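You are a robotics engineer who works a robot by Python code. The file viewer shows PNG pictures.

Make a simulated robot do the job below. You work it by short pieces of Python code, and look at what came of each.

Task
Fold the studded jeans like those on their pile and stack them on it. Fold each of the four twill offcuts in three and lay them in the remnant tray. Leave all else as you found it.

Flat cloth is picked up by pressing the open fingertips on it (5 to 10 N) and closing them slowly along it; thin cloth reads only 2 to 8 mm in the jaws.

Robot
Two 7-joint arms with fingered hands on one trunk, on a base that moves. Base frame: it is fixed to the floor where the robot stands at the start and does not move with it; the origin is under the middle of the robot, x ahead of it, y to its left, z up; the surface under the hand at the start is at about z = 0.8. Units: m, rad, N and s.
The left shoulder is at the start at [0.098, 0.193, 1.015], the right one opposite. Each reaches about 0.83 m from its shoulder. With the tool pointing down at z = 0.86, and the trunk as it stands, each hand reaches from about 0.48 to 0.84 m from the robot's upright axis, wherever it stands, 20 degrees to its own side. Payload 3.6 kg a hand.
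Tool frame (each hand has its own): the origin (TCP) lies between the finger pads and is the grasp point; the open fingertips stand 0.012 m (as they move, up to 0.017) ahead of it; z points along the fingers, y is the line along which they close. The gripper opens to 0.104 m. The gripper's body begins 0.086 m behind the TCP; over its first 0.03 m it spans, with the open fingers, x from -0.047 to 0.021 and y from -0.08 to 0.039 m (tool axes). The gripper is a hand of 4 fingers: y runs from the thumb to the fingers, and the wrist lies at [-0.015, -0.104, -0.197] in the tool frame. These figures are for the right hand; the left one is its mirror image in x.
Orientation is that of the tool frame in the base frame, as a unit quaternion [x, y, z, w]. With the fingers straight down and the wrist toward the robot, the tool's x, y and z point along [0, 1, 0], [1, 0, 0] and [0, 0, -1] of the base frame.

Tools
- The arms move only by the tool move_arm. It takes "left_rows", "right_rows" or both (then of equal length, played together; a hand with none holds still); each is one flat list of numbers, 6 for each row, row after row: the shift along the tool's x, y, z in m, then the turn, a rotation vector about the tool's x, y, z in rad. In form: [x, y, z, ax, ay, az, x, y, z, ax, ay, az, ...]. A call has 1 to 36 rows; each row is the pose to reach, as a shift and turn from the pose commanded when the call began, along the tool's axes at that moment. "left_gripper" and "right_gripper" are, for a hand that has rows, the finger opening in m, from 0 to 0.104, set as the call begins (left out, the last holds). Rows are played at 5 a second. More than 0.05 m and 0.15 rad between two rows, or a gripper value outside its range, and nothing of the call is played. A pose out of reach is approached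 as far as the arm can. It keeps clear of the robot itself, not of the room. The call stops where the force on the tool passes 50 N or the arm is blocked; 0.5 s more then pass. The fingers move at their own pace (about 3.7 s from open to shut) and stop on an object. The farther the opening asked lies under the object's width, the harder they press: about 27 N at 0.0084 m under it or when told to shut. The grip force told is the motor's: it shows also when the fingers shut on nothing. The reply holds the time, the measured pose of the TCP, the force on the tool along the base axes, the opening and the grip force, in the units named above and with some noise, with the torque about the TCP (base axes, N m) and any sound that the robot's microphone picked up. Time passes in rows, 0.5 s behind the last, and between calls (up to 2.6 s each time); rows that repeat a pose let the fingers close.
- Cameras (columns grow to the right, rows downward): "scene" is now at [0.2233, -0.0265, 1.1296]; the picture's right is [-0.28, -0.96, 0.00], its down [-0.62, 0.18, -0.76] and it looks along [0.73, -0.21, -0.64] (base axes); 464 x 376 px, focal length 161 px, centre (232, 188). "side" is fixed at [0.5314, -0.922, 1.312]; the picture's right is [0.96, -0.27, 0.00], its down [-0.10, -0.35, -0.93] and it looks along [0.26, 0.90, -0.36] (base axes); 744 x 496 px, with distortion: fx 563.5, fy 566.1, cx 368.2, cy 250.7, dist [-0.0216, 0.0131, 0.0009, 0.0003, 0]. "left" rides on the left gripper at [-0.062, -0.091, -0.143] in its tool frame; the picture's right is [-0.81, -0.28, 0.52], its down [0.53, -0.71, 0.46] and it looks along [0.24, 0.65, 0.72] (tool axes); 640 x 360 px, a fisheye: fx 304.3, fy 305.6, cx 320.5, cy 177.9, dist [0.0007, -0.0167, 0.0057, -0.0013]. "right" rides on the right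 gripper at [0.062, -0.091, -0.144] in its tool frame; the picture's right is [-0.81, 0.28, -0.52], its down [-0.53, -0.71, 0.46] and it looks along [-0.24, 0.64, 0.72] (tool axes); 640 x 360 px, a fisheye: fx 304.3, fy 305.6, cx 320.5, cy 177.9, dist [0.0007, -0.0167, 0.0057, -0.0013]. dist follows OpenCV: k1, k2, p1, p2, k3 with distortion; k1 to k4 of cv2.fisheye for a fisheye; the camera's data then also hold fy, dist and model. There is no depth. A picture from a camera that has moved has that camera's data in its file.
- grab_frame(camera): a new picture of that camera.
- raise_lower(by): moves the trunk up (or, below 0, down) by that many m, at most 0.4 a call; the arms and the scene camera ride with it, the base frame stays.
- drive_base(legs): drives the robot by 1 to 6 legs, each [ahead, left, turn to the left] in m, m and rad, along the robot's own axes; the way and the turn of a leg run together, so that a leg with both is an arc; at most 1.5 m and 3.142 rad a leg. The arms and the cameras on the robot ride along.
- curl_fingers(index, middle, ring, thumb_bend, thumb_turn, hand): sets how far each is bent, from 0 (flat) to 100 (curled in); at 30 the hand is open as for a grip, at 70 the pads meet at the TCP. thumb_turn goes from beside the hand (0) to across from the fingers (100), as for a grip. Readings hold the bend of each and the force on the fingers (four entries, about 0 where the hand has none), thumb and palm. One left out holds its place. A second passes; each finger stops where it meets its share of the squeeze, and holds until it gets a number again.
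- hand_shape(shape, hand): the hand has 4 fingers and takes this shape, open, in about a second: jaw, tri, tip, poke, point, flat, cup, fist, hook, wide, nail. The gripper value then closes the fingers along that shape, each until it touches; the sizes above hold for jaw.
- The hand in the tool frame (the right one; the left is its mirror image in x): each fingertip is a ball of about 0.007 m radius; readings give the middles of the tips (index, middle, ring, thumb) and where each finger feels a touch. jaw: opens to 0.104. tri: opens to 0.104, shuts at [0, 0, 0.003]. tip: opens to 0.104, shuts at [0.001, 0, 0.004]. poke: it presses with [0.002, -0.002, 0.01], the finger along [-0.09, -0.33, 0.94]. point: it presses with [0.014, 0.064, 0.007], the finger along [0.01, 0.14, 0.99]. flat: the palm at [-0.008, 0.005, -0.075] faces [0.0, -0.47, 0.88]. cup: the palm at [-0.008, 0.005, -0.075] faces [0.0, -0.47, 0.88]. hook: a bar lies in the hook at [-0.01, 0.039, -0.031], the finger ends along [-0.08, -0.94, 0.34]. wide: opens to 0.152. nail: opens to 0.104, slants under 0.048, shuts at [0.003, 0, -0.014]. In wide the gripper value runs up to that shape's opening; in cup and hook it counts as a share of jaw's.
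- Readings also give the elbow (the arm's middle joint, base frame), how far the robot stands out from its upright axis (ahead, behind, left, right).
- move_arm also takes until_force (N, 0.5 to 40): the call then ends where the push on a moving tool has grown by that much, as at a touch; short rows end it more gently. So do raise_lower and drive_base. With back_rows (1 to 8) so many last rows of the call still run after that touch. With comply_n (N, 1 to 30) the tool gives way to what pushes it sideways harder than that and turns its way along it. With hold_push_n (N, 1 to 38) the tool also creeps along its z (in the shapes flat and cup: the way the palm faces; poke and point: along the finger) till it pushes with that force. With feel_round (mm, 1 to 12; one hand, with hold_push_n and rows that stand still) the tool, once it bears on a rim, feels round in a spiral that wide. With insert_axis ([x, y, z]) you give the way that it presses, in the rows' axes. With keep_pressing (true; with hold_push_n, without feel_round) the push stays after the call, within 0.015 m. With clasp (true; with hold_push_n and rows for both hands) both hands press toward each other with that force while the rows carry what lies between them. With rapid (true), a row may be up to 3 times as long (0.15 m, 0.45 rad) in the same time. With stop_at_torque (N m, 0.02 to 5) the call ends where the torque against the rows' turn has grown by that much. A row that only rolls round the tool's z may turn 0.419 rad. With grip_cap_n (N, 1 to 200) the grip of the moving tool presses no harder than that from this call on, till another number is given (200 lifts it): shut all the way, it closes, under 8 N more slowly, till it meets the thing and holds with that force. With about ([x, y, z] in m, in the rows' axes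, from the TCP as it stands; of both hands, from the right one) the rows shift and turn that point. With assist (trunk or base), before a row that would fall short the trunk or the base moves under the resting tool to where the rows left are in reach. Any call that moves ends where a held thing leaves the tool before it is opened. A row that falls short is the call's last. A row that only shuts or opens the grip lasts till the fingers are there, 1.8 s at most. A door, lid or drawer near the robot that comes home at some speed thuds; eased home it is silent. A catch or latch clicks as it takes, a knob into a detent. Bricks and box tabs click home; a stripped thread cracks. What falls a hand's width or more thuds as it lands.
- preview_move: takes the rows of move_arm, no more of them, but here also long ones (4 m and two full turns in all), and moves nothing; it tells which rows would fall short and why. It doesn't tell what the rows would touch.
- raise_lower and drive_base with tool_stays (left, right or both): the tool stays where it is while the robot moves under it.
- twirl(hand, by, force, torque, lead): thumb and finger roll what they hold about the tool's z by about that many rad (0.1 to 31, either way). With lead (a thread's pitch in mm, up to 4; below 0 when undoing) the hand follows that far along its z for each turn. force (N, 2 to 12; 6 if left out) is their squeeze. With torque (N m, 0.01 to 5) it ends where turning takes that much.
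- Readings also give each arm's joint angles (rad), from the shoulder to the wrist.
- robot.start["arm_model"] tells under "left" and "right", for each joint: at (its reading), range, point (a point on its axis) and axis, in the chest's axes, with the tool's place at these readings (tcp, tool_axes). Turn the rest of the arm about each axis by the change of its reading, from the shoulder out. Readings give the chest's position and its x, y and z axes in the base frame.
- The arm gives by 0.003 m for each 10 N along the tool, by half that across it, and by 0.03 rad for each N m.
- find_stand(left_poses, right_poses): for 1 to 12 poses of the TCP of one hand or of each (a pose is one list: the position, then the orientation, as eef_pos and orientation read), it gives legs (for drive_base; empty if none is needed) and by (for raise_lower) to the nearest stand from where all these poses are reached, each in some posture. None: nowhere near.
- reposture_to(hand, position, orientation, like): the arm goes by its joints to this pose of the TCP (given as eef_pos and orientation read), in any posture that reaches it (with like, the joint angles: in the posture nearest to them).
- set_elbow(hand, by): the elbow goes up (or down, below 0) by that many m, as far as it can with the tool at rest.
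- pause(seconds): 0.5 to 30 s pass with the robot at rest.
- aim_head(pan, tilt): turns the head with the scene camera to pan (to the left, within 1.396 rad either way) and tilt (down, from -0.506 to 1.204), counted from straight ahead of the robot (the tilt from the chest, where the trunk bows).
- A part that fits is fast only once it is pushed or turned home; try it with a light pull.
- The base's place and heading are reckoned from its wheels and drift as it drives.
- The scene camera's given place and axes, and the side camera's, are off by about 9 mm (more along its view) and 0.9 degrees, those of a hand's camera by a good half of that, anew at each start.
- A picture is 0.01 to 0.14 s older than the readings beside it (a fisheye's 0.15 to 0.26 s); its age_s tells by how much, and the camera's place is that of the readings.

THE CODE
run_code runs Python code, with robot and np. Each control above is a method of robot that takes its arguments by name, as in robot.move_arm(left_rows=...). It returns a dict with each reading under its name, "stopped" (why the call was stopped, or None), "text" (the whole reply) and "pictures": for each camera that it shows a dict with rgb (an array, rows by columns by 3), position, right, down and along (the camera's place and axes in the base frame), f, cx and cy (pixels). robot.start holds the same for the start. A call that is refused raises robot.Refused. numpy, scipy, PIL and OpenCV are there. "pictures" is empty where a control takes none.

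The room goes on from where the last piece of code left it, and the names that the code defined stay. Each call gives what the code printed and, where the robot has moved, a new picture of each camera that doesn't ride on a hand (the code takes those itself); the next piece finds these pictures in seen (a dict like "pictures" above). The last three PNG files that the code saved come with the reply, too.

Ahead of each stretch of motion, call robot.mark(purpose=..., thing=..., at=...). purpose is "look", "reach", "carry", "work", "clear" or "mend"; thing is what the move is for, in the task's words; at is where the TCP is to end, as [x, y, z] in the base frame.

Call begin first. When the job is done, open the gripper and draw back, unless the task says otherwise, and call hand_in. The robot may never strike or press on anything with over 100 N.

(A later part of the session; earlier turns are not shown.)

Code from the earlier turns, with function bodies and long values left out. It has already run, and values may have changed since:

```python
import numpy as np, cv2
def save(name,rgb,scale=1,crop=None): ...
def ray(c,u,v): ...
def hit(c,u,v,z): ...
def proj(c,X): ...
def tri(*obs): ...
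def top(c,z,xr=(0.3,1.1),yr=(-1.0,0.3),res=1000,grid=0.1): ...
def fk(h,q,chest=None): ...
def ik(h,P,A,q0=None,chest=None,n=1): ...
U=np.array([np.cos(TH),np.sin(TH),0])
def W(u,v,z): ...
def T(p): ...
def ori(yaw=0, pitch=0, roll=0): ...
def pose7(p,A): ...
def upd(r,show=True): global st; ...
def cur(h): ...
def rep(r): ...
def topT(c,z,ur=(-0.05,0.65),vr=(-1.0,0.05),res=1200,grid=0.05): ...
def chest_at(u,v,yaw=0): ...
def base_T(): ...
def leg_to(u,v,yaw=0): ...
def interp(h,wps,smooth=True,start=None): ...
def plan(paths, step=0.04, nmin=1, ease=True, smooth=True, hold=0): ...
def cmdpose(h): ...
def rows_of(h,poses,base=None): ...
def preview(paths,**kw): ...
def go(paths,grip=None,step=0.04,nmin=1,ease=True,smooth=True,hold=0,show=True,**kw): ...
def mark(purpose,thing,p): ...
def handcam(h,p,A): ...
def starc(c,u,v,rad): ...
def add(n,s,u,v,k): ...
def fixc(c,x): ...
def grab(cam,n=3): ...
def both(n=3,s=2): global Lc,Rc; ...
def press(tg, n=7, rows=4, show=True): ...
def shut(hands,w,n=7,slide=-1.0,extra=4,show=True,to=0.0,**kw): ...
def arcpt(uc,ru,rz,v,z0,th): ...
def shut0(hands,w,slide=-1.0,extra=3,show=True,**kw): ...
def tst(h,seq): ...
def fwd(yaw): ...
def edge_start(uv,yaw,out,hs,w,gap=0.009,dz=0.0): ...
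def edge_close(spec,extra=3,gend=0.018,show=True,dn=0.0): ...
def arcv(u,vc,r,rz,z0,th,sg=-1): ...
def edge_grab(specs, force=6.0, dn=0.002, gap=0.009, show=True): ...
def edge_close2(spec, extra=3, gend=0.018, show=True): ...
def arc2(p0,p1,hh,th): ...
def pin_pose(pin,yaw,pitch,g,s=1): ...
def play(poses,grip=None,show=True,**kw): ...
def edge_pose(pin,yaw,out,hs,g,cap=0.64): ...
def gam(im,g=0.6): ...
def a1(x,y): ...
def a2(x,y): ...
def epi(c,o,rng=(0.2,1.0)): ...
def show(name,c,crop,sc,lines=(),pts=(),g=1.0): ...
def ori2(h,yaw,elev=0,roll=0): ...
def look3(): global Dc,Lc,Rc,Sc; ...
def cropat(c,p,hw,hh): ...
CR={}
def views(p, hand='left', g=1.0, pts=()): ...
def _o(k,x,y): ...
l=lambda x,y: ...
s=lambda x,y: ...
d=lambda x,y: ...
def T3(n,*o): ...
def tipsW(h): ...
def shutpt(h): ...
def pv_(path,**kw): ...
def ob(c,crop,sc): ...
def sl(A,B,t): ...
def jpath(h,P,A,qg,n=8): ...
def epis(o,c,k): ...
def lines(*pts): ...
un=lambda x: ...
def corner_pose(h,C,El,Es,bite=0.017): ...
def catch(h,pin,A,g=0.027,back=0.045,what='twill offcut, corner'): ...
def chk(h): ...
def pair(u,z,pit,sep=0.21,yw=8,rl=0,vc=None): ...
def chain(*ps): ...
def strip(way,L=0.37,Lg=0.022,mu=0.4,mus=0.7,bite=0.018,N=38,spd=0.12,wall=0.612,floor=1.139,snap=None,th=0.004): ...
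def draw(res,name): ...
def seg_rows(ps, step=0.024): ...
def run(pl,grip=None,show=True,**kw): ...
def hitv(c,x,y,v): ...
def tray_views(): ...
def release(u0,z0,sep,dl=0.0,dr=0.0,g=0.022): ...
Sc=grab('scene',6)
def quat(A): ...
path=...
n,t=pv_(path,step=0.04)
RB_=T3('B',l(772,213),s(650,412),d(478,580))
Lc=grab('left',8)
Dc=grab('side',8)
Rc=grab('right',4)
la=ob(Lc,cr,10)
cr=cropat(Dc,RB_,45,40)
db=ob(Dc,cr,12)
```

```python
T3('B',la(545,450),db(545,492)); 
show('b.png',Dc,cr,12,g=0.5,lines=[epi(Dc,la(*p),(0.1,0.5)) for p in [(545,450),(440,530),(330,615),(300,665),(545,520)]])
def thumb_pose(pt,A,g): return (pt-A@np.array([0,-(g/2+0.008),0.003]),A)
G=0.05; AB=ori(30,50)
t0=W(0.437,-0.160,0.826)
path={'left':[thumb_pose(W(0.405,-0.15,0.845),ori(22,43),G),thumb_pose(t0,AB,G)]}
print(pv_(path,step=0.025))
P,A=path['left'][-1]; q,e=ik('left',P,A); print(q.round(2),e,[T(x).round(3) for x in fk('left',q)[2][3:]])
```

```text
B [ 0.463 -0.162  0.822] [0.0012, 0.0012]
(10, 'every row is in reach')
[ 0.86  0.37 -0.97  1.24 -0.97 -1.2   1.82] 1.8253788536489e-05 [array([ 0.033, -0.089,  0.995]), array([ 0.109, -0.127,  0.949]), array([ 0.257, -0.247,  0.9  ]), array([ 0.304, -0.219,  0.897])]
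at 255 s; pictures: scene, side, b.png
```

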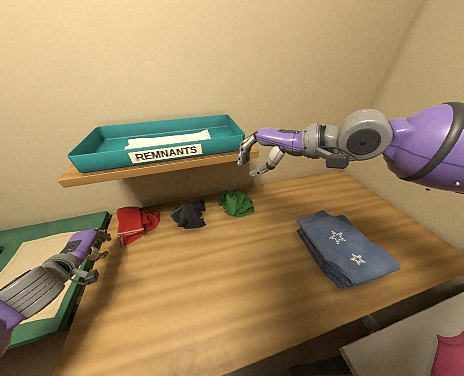

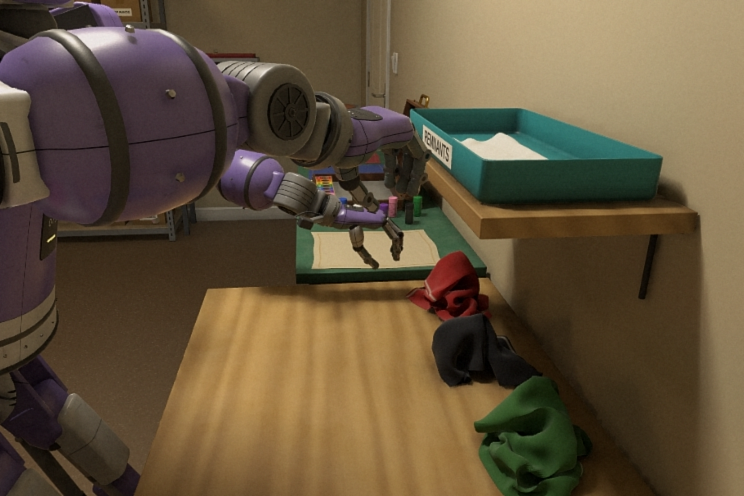

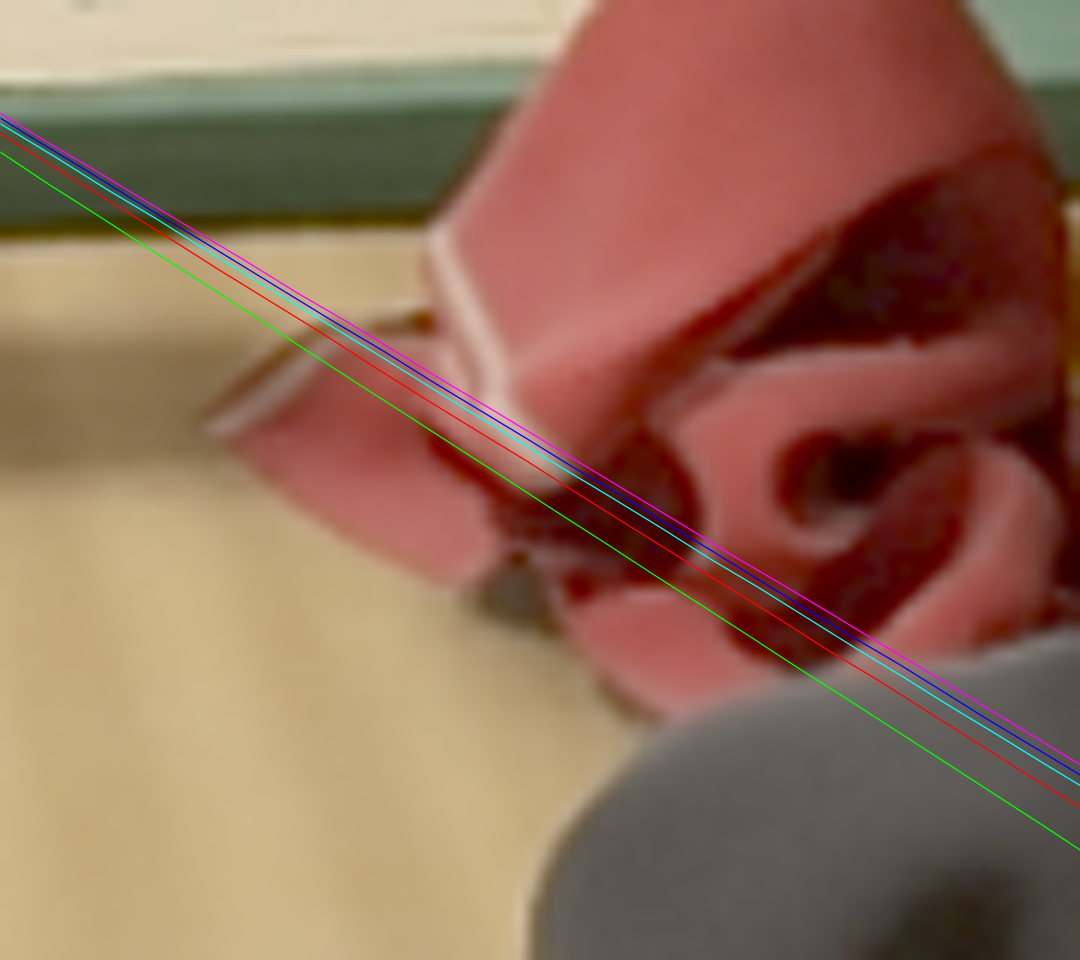

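```python
t0=W(0.440,-0.158,0.820)
path={'left':[thumb_pose(W(0.405,-0.15,0.845),ori(22,43),G),thumb_pose(t0,AB,G)]}
go(path,grip={'left':G},step=0.025,hold=1)
def near(h,p,g=0.6):
    global Lc,Rc,Dc,Sc,la,db
    H=grab(h,4); Dc=grab('side',4); Sc=grab('scene',2)
    if h=='left': Lc=H
    else: Rc=H
    tp=tipsW(h); print([T(x).round(3) for x in tp])
    cr=cropat(H,p,110,90); show('a.png',H,cr,5,g=g,pts=tp); la=ob(H,cr,5)
    cr=cropat(Dc,p,60,55); show('b.png',Dc,cr,9,g=g*0.85,pts=tp); db=ob(Dc,cr,9)
near('left',RB_)
```

```text
t 257.4 stopped: None
  left uvz [ 0.457 -0.148  0.847] F [-1.5, 1.3, -0.1] w 0.0483 g 0.0 q [0.75, 0.25, -0.7, 1.19, -1.18, -1.04, 1.76] elb [ 0.01 -0.12  0.97]
  right uvz [ 0.301 -0.53   1.15 ] F [0.1, 0.0, -0.2] w 0.0221 g 0.0 q [2.06, 1.4, -1.68, 2.18, 1.61, -0.39, 0.19] elb [-0.04 -0.87  1.26]
   ["left joints allow a turn about the tool's z of: [2.269, -1.92]"]
  err left [ 0.0004  0.0001 -0.0004] 0.004
[array([ 0.48 , -0.142,  0.869]), array([ 0.471, -0.127,  0.869]), array([ 0.461, -0.115,  0.872]), array([ 0.44 , -0.158,  0.819])]
at 257 s; pictures: scene, side, a.png, b.png
```

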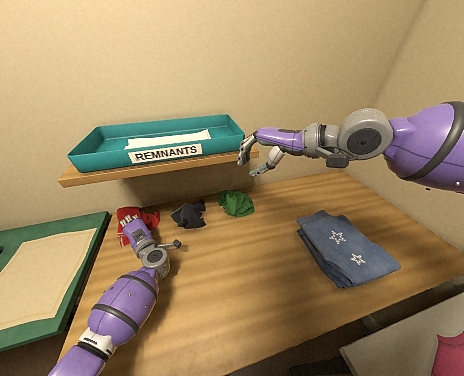

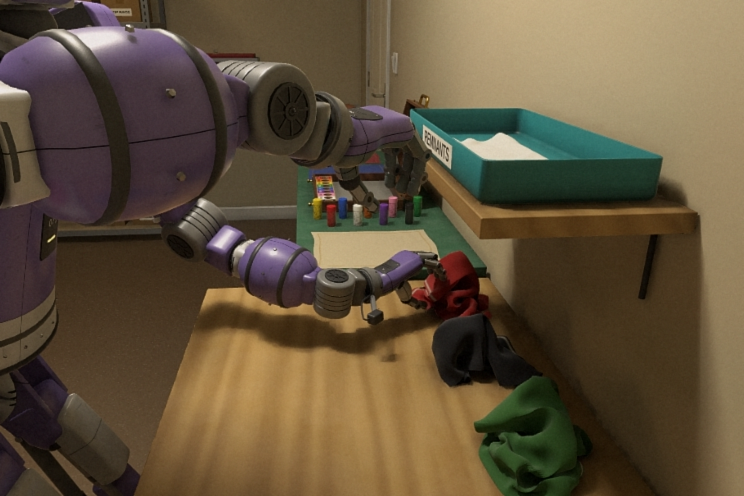

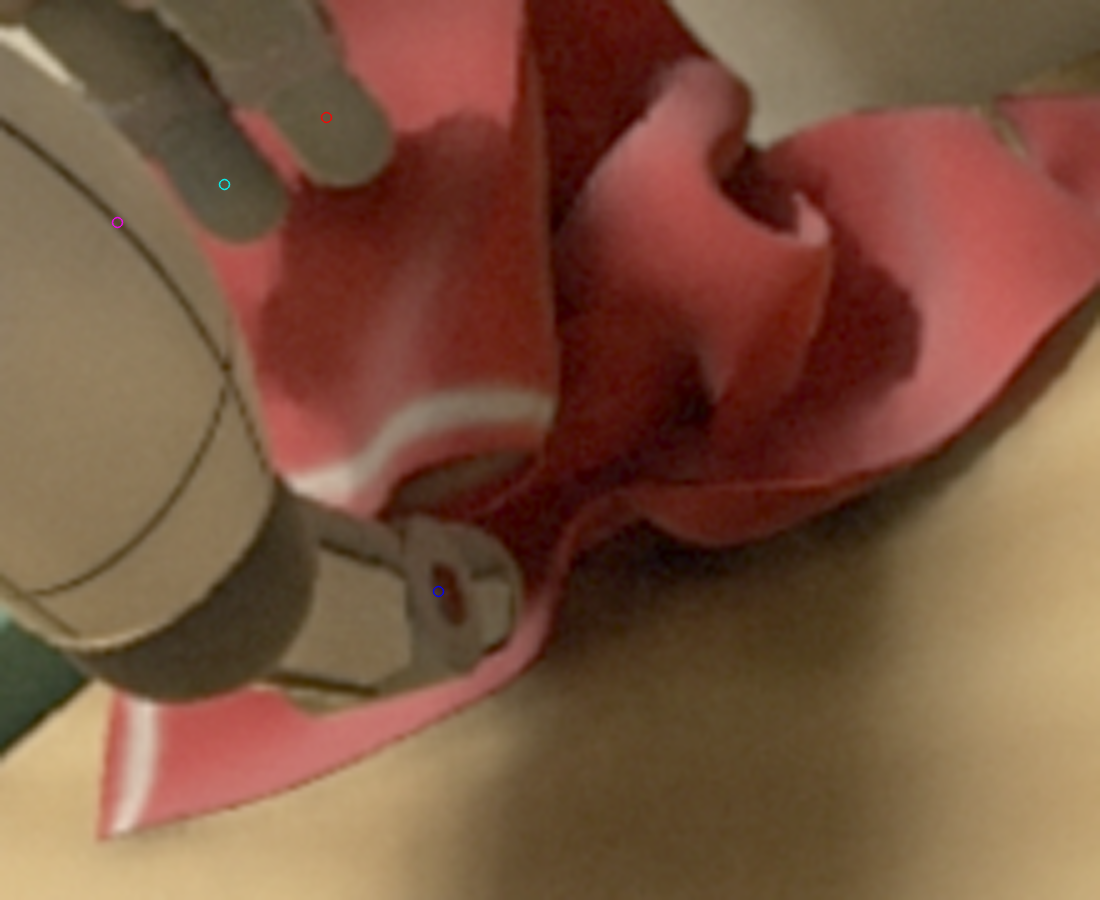

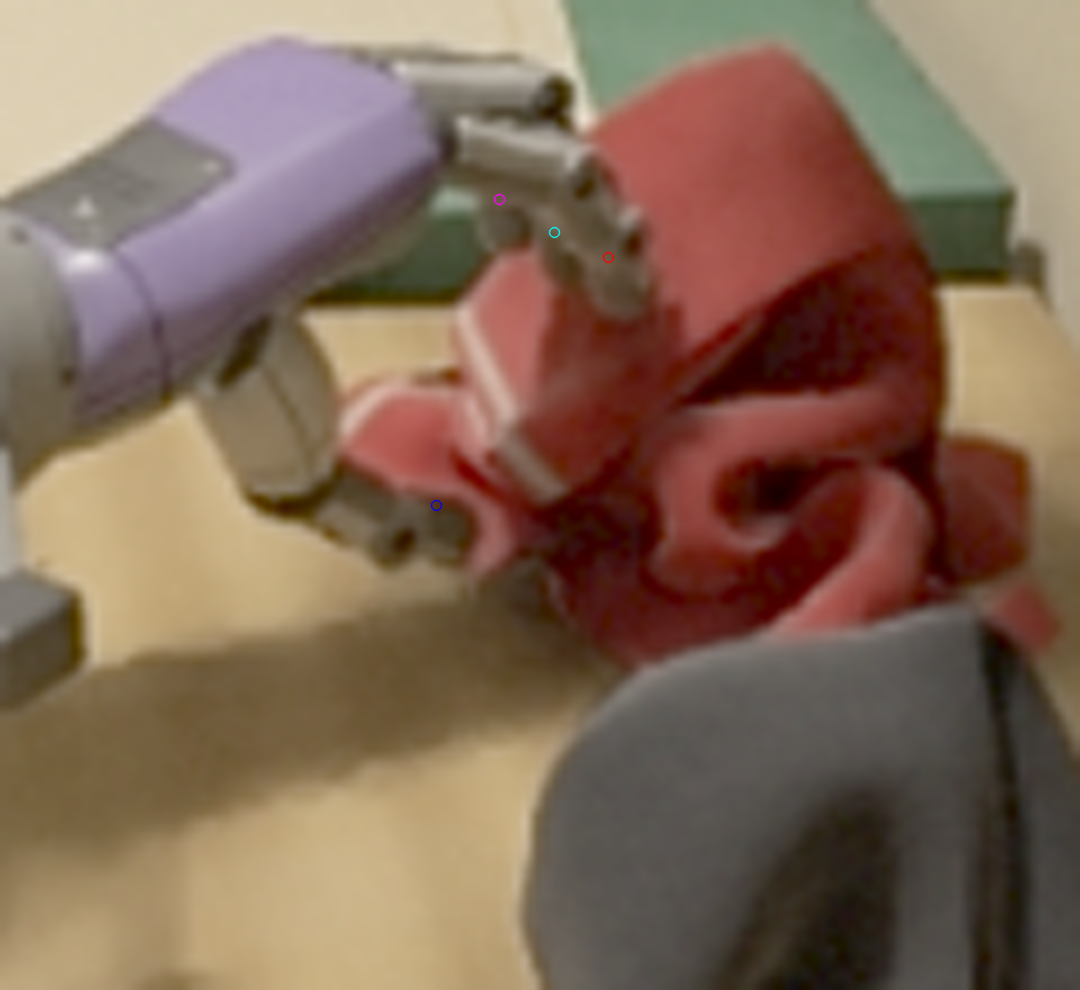

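```python
def dz(o,dzv=0.0055):
    # the side camera reads about 5 mm low here
    c=dict(o[0]); c['position']=np.array(c['position'])+[0,0,dzv]; return (c,o[1],o[2])
print(Dc.keys())
T3('B',la(545,440),db(548,503)); 
try:
    T3('B corr',la(545,440),dz(db(548,503))); T3('A corr',la(100,838),dz(db(335,437)))
except Exception as e: print(e)
for nm,p in [('arch top',(470,450)),('second edge',(480,517)),('gap',(470,480)),('B',(545,440))]:
    o,dd=ray(*la(*p))
    print(nm,[T(o+dd*((u-T(o)[0])/(dd@U))).round(3) for u in (0.458,0.465)])
print('A on table',T(hit(*la(100,838),0.801)).round(3))
```

```text
dict_keys(['position', 'right', 'down', 'along', 'f', 'cx', 'cy', 'fy', 'dist', 'model', 'age_s', 'rgb'])
B [ 0.463 -0.162  0.823] [0.0014, 0.0014]
B corr [ 0.464 -0.159  0.825] [0.001, 0.001]
A corr [ 0.443 -0.025  0.779] [0.0006, 0.0006]
arch top [array([ 0.458, -0.155,  0.828]), array([ 0.465, -0.147,  0.825])]
second edge [array([ 0.458, -0.149,  0.819]), array([ 0.465, -0.141,  0.816])]
gap [array([ 0.458, -0.152,  0.824]), array([ 0.465, -0.143,  0.821])]
B [array([ 0.458, -0.166,  0.826]), array([ 0.465, -0.159,  0.823])]
A on table [ 0.419 -0.086  0.801]
at 257 s; pictures: none, as the robot has not moved
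```

```python
ps=[thumb_pose(W(*p),AB,G) for p in [(0.448,-0.155,0.8225),(0.457,-0.151,0.8225),(0.465,-0.147,0.8235),(0.469,-0.145,0.828),(0.469,-0.145,0.837),(0.467,-0.145,0.846),(0.466,-0.145,0.850)]]
run({'left':ps})
near('left',W(0.463,-0.15,0.84))
```

```text
t 259.0 stopped: None
  left uvz [ 0.482 -0.136  0.878] F [-1.6, 1.3, -0.2] w 0.0483 g 0.0 q [0.8, 0.26, -0.66, 1.21, -1.11, -1.0, 1.67] elb [ 0.03 -0.11  0.98]
  right uvz [ 0.301 -0.53   1.15 ] F [0.0, -0.1, -0.2] w 0.0221 g 0.0 q [2.06, 1.4, -1.68, 2.18, 1.61, -0.39, 0.19] elb [-0.04 -0.87  1.26]
   ["left joints allow a turn about the tool's z of: [2.094, -1.92]"]
[array([ 0.505, -0.129,  0.9  ]), array([ 0.496, -0.114,  0.9  ]), array([ 0.487, -0.103,  0.903]), array([ 0.465, -0.145,  0.85 ])]
at 259 s; pictures: scene, side, a.png, b.png
```

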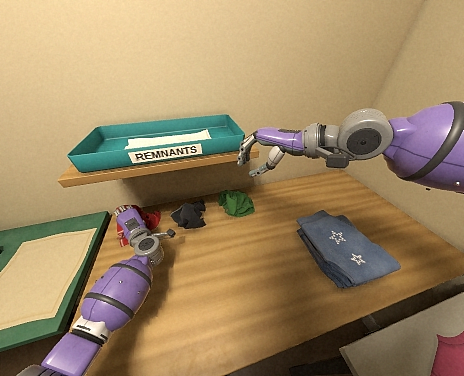

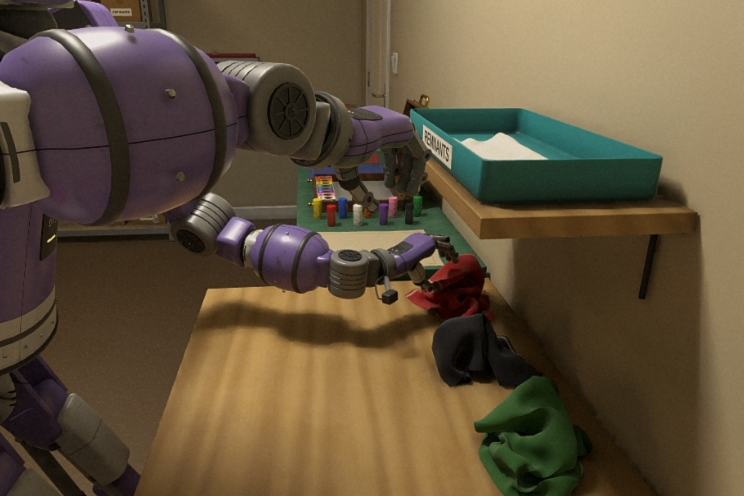

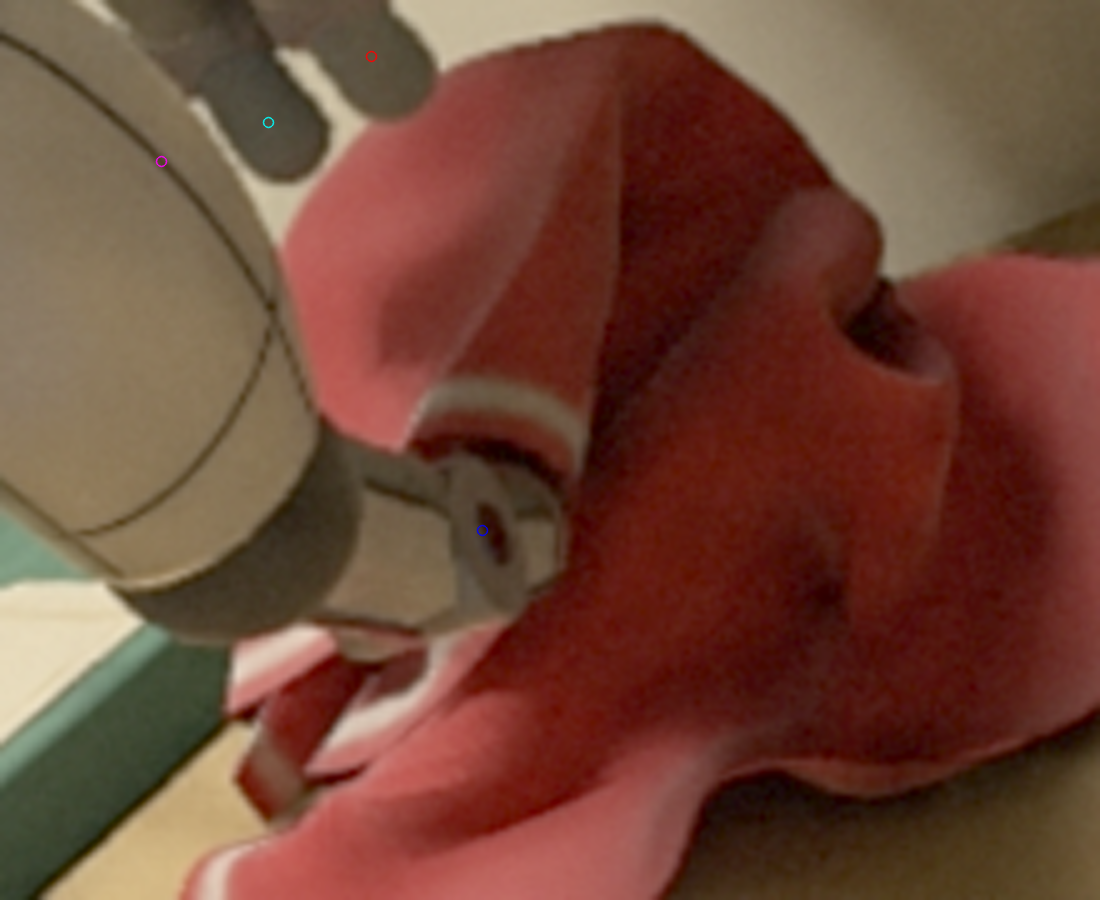

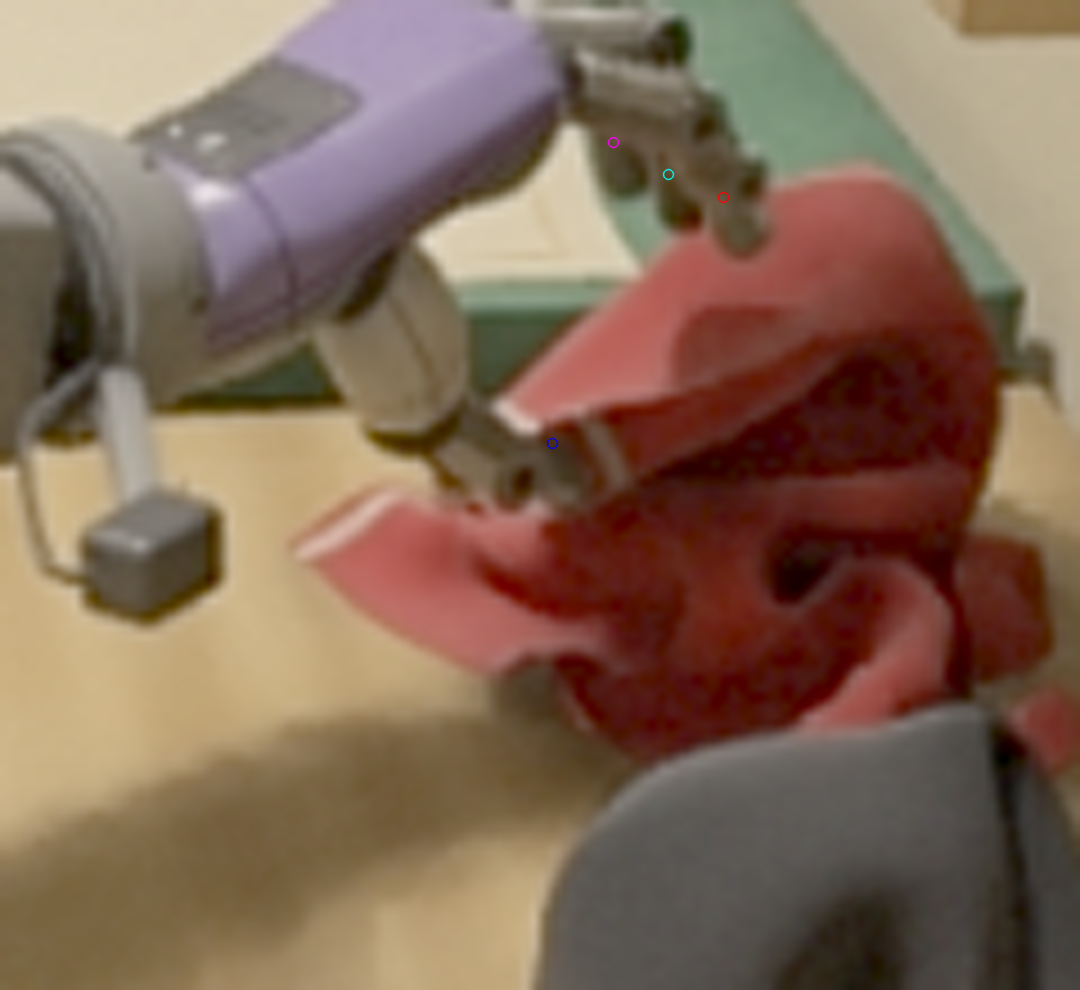

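```python
def close_on_thumb(h,pts,A,g0,extra=3):
    k=int(np.ceil(g0/0.0056)); ps=[]
    pts=np.array(pts); tt=np.linspace(0,0.5,len(pts))
    for i in range(1,k+extra+1):
        f=min(1,i/k); p=np.array([np.interp(f,tt,pts[:,j]) for j in range(3)]); ps.append(thumb_pose(p,A,g0*(1-f)))
    return run({h:ps},grip={h:0.0})
close_on_thumb('left',[W(0.466,-0.145,0.850),W(0.473,-0.143,0.846),W(0.480,-0.141,0.848)],AB,0.048)
near('left',W(0.475,-0.145,0.85))
```

```text
t 261.8 stopped: None
  left uvz [ 0.482 -0.139  0.856] F [-1.6, 1.3, 0.0] w 0.0 g 27.2 q [0.81, 0.24, -0.68, 1.11, -1.16, -0.98, 1.76] elb [ 0.03 -0.12  0.98]
  right uvz [ 0.301 -0.53   1.15 ] F [0.0, 0.0, -0.2] w 0.0221 g 0.0 q [2.06, 1.4, -1.68, 2.18, 1.61, -0.39, 0.19] elb [-0.04 -0.87  1.26]
   ['left_mean force: [-1.66, 1.38, 0.08]', 'right_mean force: [0.04, -0.02, -0.21]', "left joints allow a turn about the tool's z of: [2.094, -1.396]"]
[array([ 0.49 , -0.141,  0.855]), array([ 0.483, -0.127,  0.855]), array([ 0.468, -0.115,  0.856]), array([ 0.48 , -0.139,  0.847])]
at 262 s; pictures: scene, side, a.png, b.png
```

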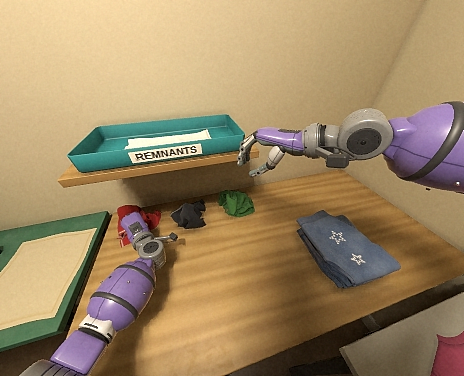

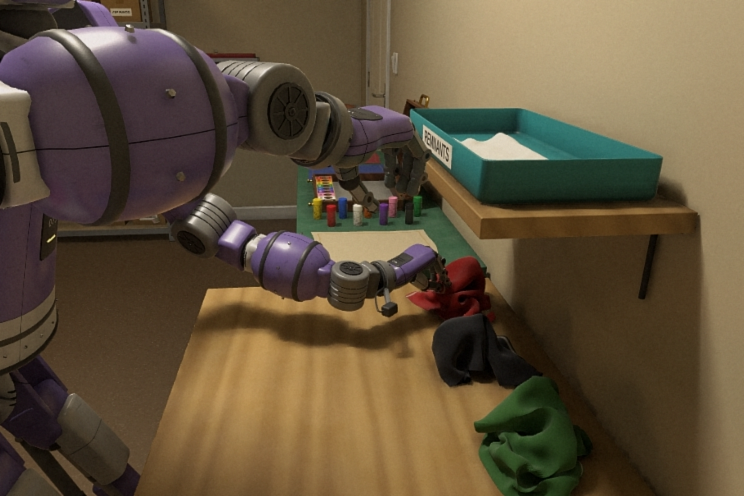

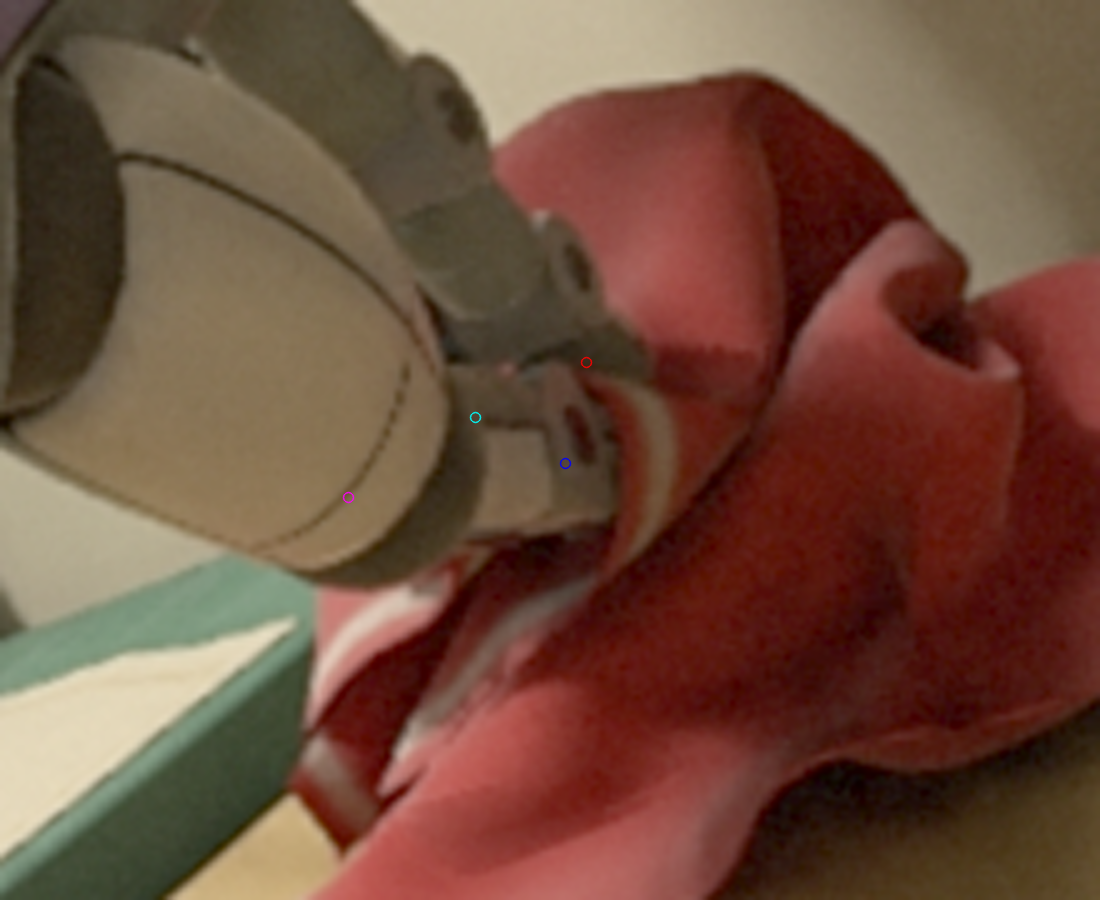

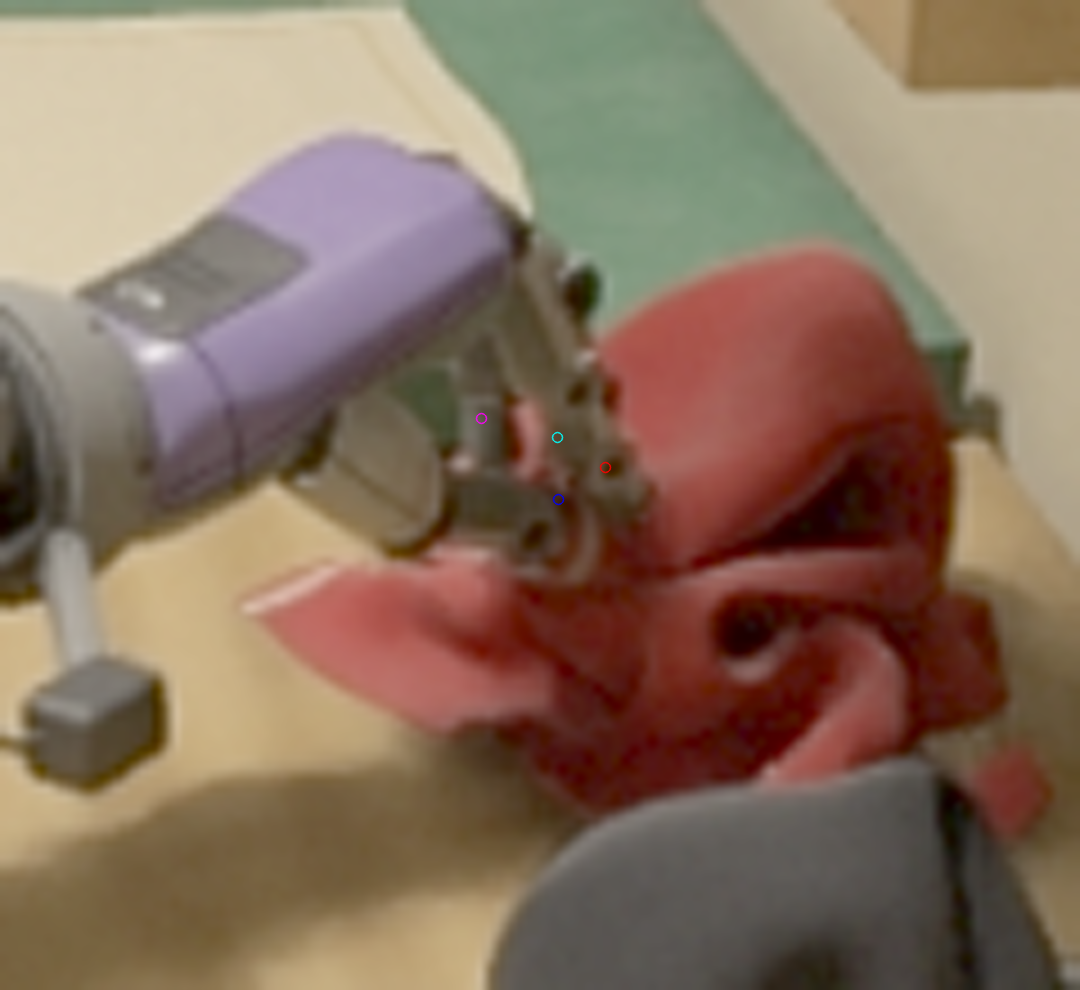

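```python
path={'left':[(W(0.42,-0.15,0.90),ori(22,44)),(W(0.32,-0.18,1.03),ori(0,30)),(W(0.29,-0.25,1.20),ori(-25,28,-8)),(W(0.29,-0.32,1.30),ori(-40,28,-12))]}
n,t=pv_(path,step=0.035); print(t)
if 'every row' in t:
    mark('carry','red twill offcut',path['left'][-1][0]); go(path,step=0.035)
```

```text
every row is in reach
t 265.8 stopped: None
  left uvz [ 0.29  -0.321  1.3  ] F [-1.0, 1.6, -0.3] w 0.0 g 27.1 q [1.58, 0.65, -0.47, 2.07, 1.34, -1.39, 0.5] elb [0.12 0.   1.19]
  right uvz [ 0.301 -0.53   1.15 ] F [0.3, 0.0, -0.3] w 0.0221 g 0.1 q [2.06, 1.4, -1.68, 2.18, 1.61, -0.39, 0.19] elb [-0.04 -0.87  1.26]
   ["left joints allow a turn about the tool's z of: [3.142, -3.142]"]
  err left [-0.     -0.001   0.0003] 0.002
at 266 s; pictures: scene, side
```

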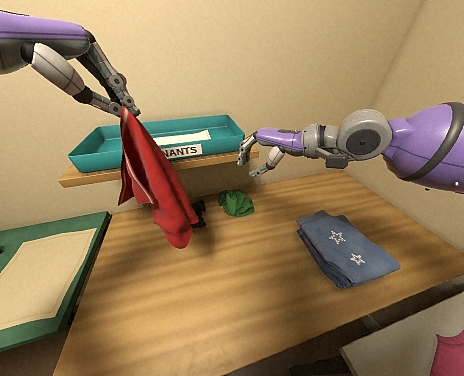

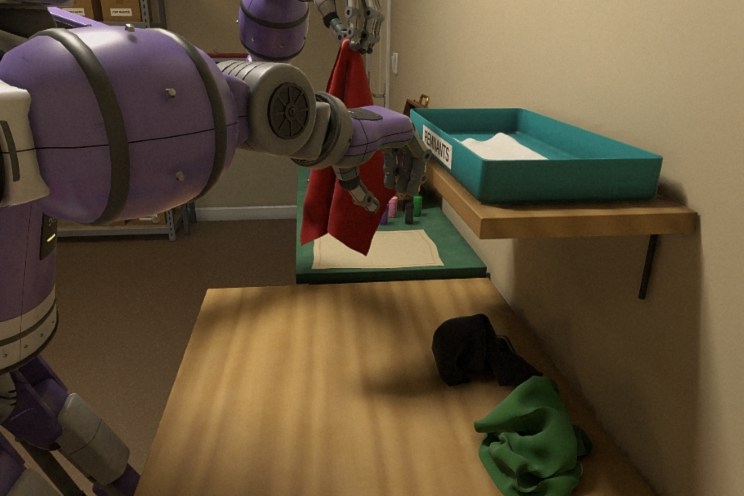

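```python
def hang(h,p=None,g=0.8):
    # wider crops of the hanging cloth; l() is the free hand's camera
    look3(); o='right' if h=='left' else 'left'; H=Lc if o=='left' else Rc
    p=cur(h)[0]-[0,0,0.2] if p is None else p
    for k,c,hw,hh,sc,n in(('l',H,320,180,2,'a.png'),('s',Sc,70,90,6,'b.png'),('d',Dc,110,190,3.2,'c.png')):
        cr=cropat(c,p,hw,hh) if k!='l' else (0,0,640,360); CR[k]=(c,cr,sc); show(n,c,cr,sc,g=g*(0.7 if k=='d' else 1))
hang('left')
```

```text
at 268 s; pictures: a.png, b.png, c.png
```

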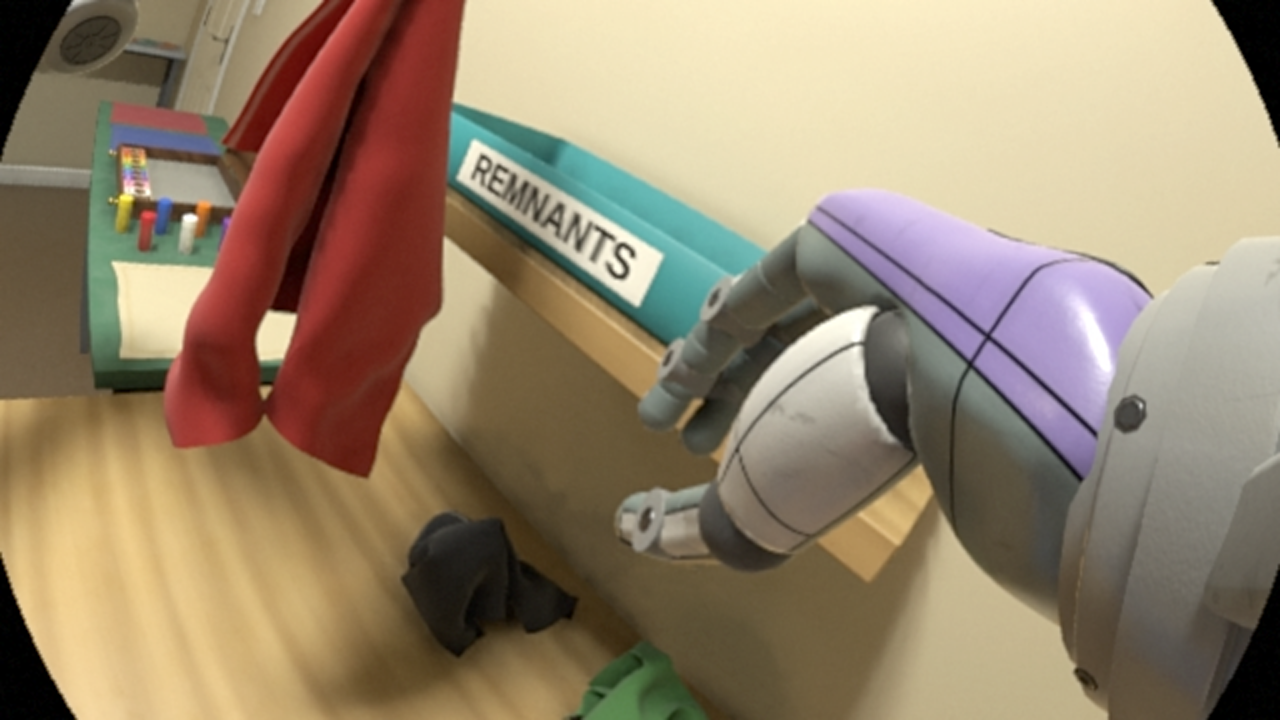

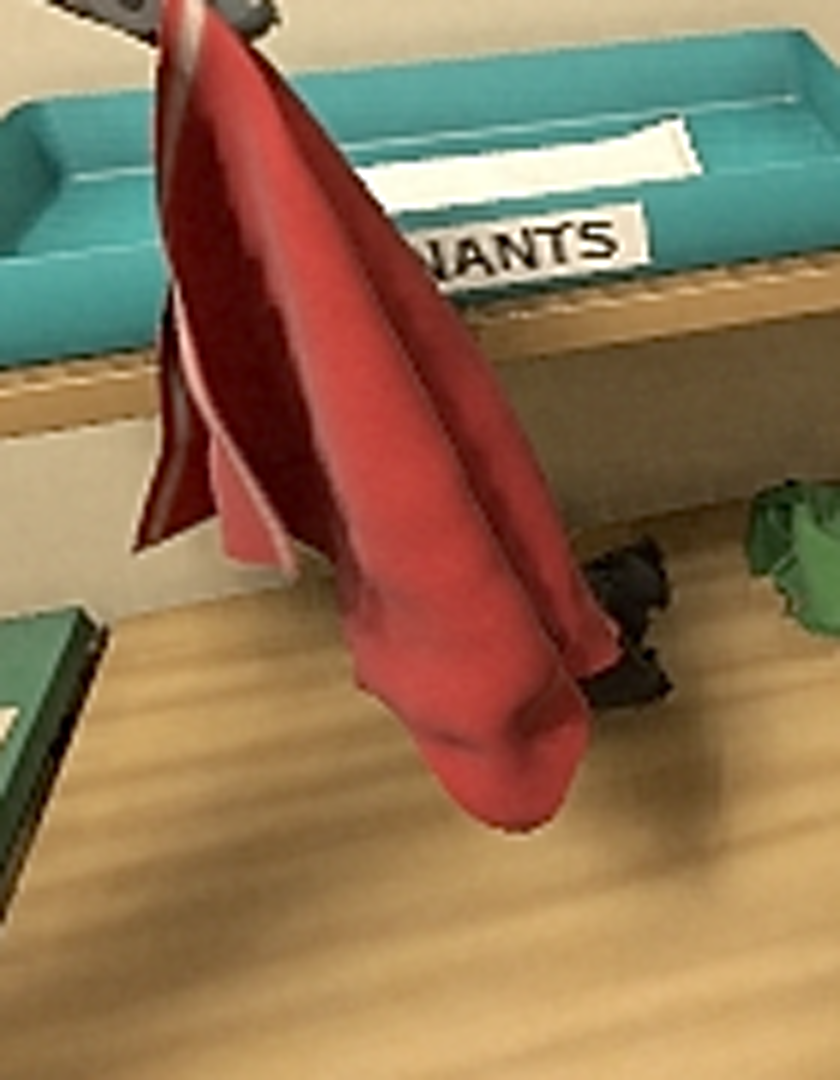

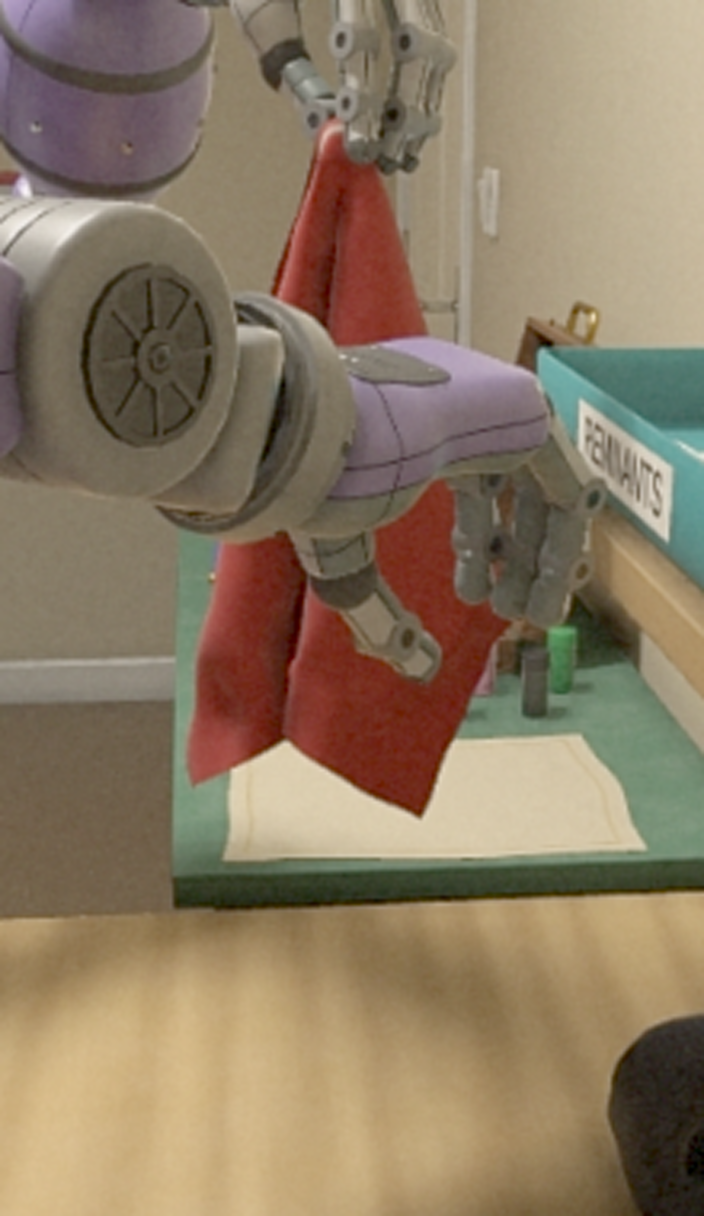

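```python
P1=T3('P1',l(368,477),d(422,818)); El=T3('long',l(268,410),d(288,740)); Es=T3('short',l(440,310),d(512,622)); T3('P2?',l(175,445),d(193,783)); T3('S1',l(222,147),s(295,580))
pin,a,b,n=corner_pose('right',P1,El,Es)
P=shutpt('left'); print(np.linalg.norm(P-P1))
for yaw in(-100,-115,-125):
    print(yaw,pv_({'left':[(W(0.28,-0.33,1.37),ori(yaw,28,-12))]},step=0.035))
```

```text
P1 [ 0.316 -0.377  1.01 ] [0.0003, 0.0003]
long [ 0.258 -0.352  1.042] [0.0019, 0.0019]
short [ 0.363 -0.335  1.09 ] [0.0025, 0.0025]
P2? [ 0.212 -0.34   1.017] [0.0008, 0.0008]
S1 [ 0.223 -0.302  1.157] [0.0013, 0.0013]
long [-0.82  0.35  0.46] short [0.46 0.41 0.79] n [ 0.09  0.86 -0.5 ] pin [ 0.31  -0.364  1.031]
0.2935986755329466
-100 (10, 'every row is in reach')
-115 (13, 'every row is in reach')
-125 (15, 'left hand would fall short: row 14, 15 (row 14: joint 6 at its end (1 is at the shoulder); short by 0.004 m and 0.087 rad; no clear posture reaches the last pose from here; it does with the base 0.1 m ahead and 0.0 to the left; it does with the tool turned by [0.0, -0.506, 0.105] rad about the base axes; with assist the robot looks for a place from which the rows are in reach)')
at 269 s; pictures: scene, side
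```

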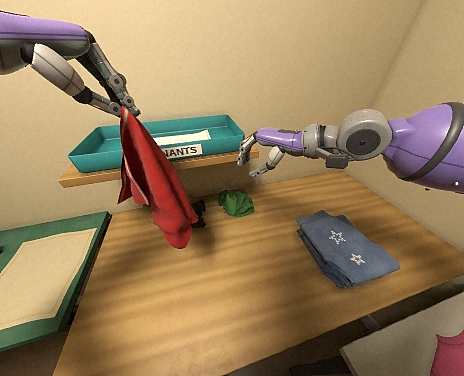

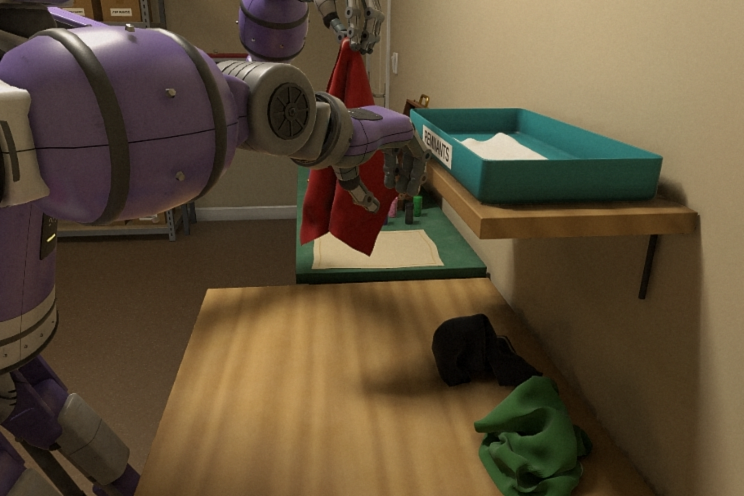

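```python
PRw=W(0.275,-0.48,1.065); ARw=ori2('right',96,15,-8)
jp,q1,e=jpath('right',PRw,ARw,[0.53,0.57,-0.3,2.1,1.3,-0.7,0.85])
print(q1.round(2),e,[T(x).round(2) for x in fk('right',q1)[2][3:6]])
for p,a in jp: print(T(p).round(3))
```

```text
[ 0.35  0.38  0.07  1.84  1.93 -0.98  0.52] 9.108836770499904e-06 [array([-0.09, -0.68,  0.96]), array([ 0.  , -0.69,  0.96]), array([ 0.19, -0.68,  1.01])]
[ 0.299 -0.486  1.141]
[ 0.292 -0.442  1.135]
[ 0.282 -0.405  1.135]
[ 0.275 -0.382  1.138]
[ 0.274 -0.377  1.139]
[ 0.278 -0.393  1.132]
[ 0.281 -0.428  1.108]
[ 0.275 -0.48   1.065]
at 269 s; pictures: none, as the robot has not moved
```

```python
mark('reach','red twill offcut, first corner',W(0.27,-0.37,1.10))
upd(robot.set_elbow(hand='right',by=-0.24))
path={'left':[(W(0.305,-0.33,1.37),ori(-112,28,-12))],'right':[(PRw,ARw)]}
n,t=pv_(path,step=0.03); print(t)
if 'every row' in t: go(path,grip={'right':0.032},step=0.03)
```

```text
t 272.1 stopped: None
  left uvz [ 0.29  -0.321  1.3  ] F [-1.1, 1.7, -0.1] w 0.0 g 26.5 q [1.58, 0.65, -0.47, 2.07, 1.34, -1.39, 0.5] elb [0.12 0.   1.19]
  right uvz [ 0.301 -0.53   1.15 ] F [0.1, -0.4, -0.4] w 0.0221 g 0.2 q [0.82, 0.52, 0.14, 2.19, 1.22, -1.46, -0.0] elb [ 0.02 -0.72  1.02]
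every row is in reach
t 276.6 stopped: None
  left uvz [ 0.305 -0.33   1.369] F [-0.4, 0.4, 0.4] w 0.0 g 27.1 q [2.29, 0.18, -1.34, 0.4, 2.73, -2.02, -1.05] elb [ 0.16 -0.15  1.37]
  right uvz [ 0.275 -0.48   1.065] F [1.1, -0.5, -1.3] w 0.0304 g 0.0 q [0.38, 0.22, 0.2, 1.84, 1.77, -1.16, 0.59] elb [-0.09 -0.64  0.94]
   ["left joints allow a turn about the tool's z of: [0.0, -2.967]", "right joints allow a turn about the tool's z of: [2.618, -1.92]"]
  err left [-0.      0.0002 -0.0006] 0.02
  err right [-0.0005 -0.      0.0001] 0.008
at 277 s; pictures: scene, side
```

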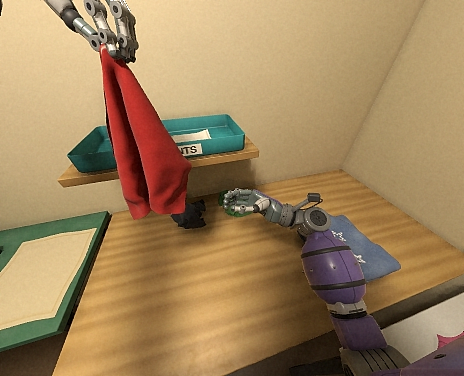

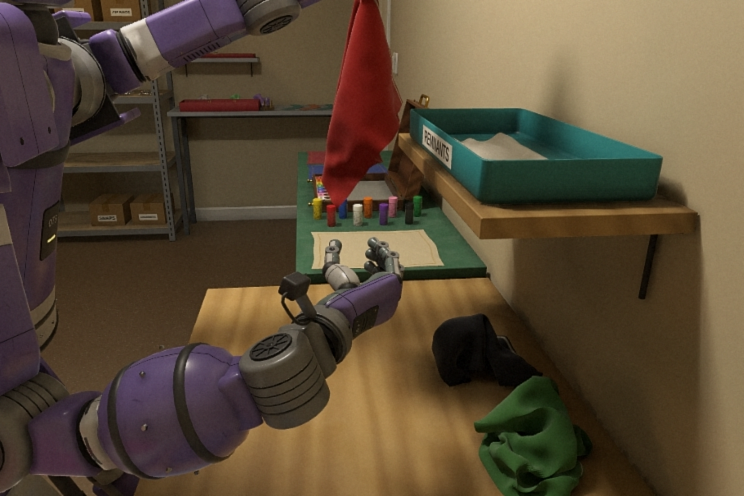

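```python
look3(); views(W(0.27,-0.37,1.10),hand='right',g=0.8)
```

```text
at 279 s; pictures: a.png, b.png, c.png
```

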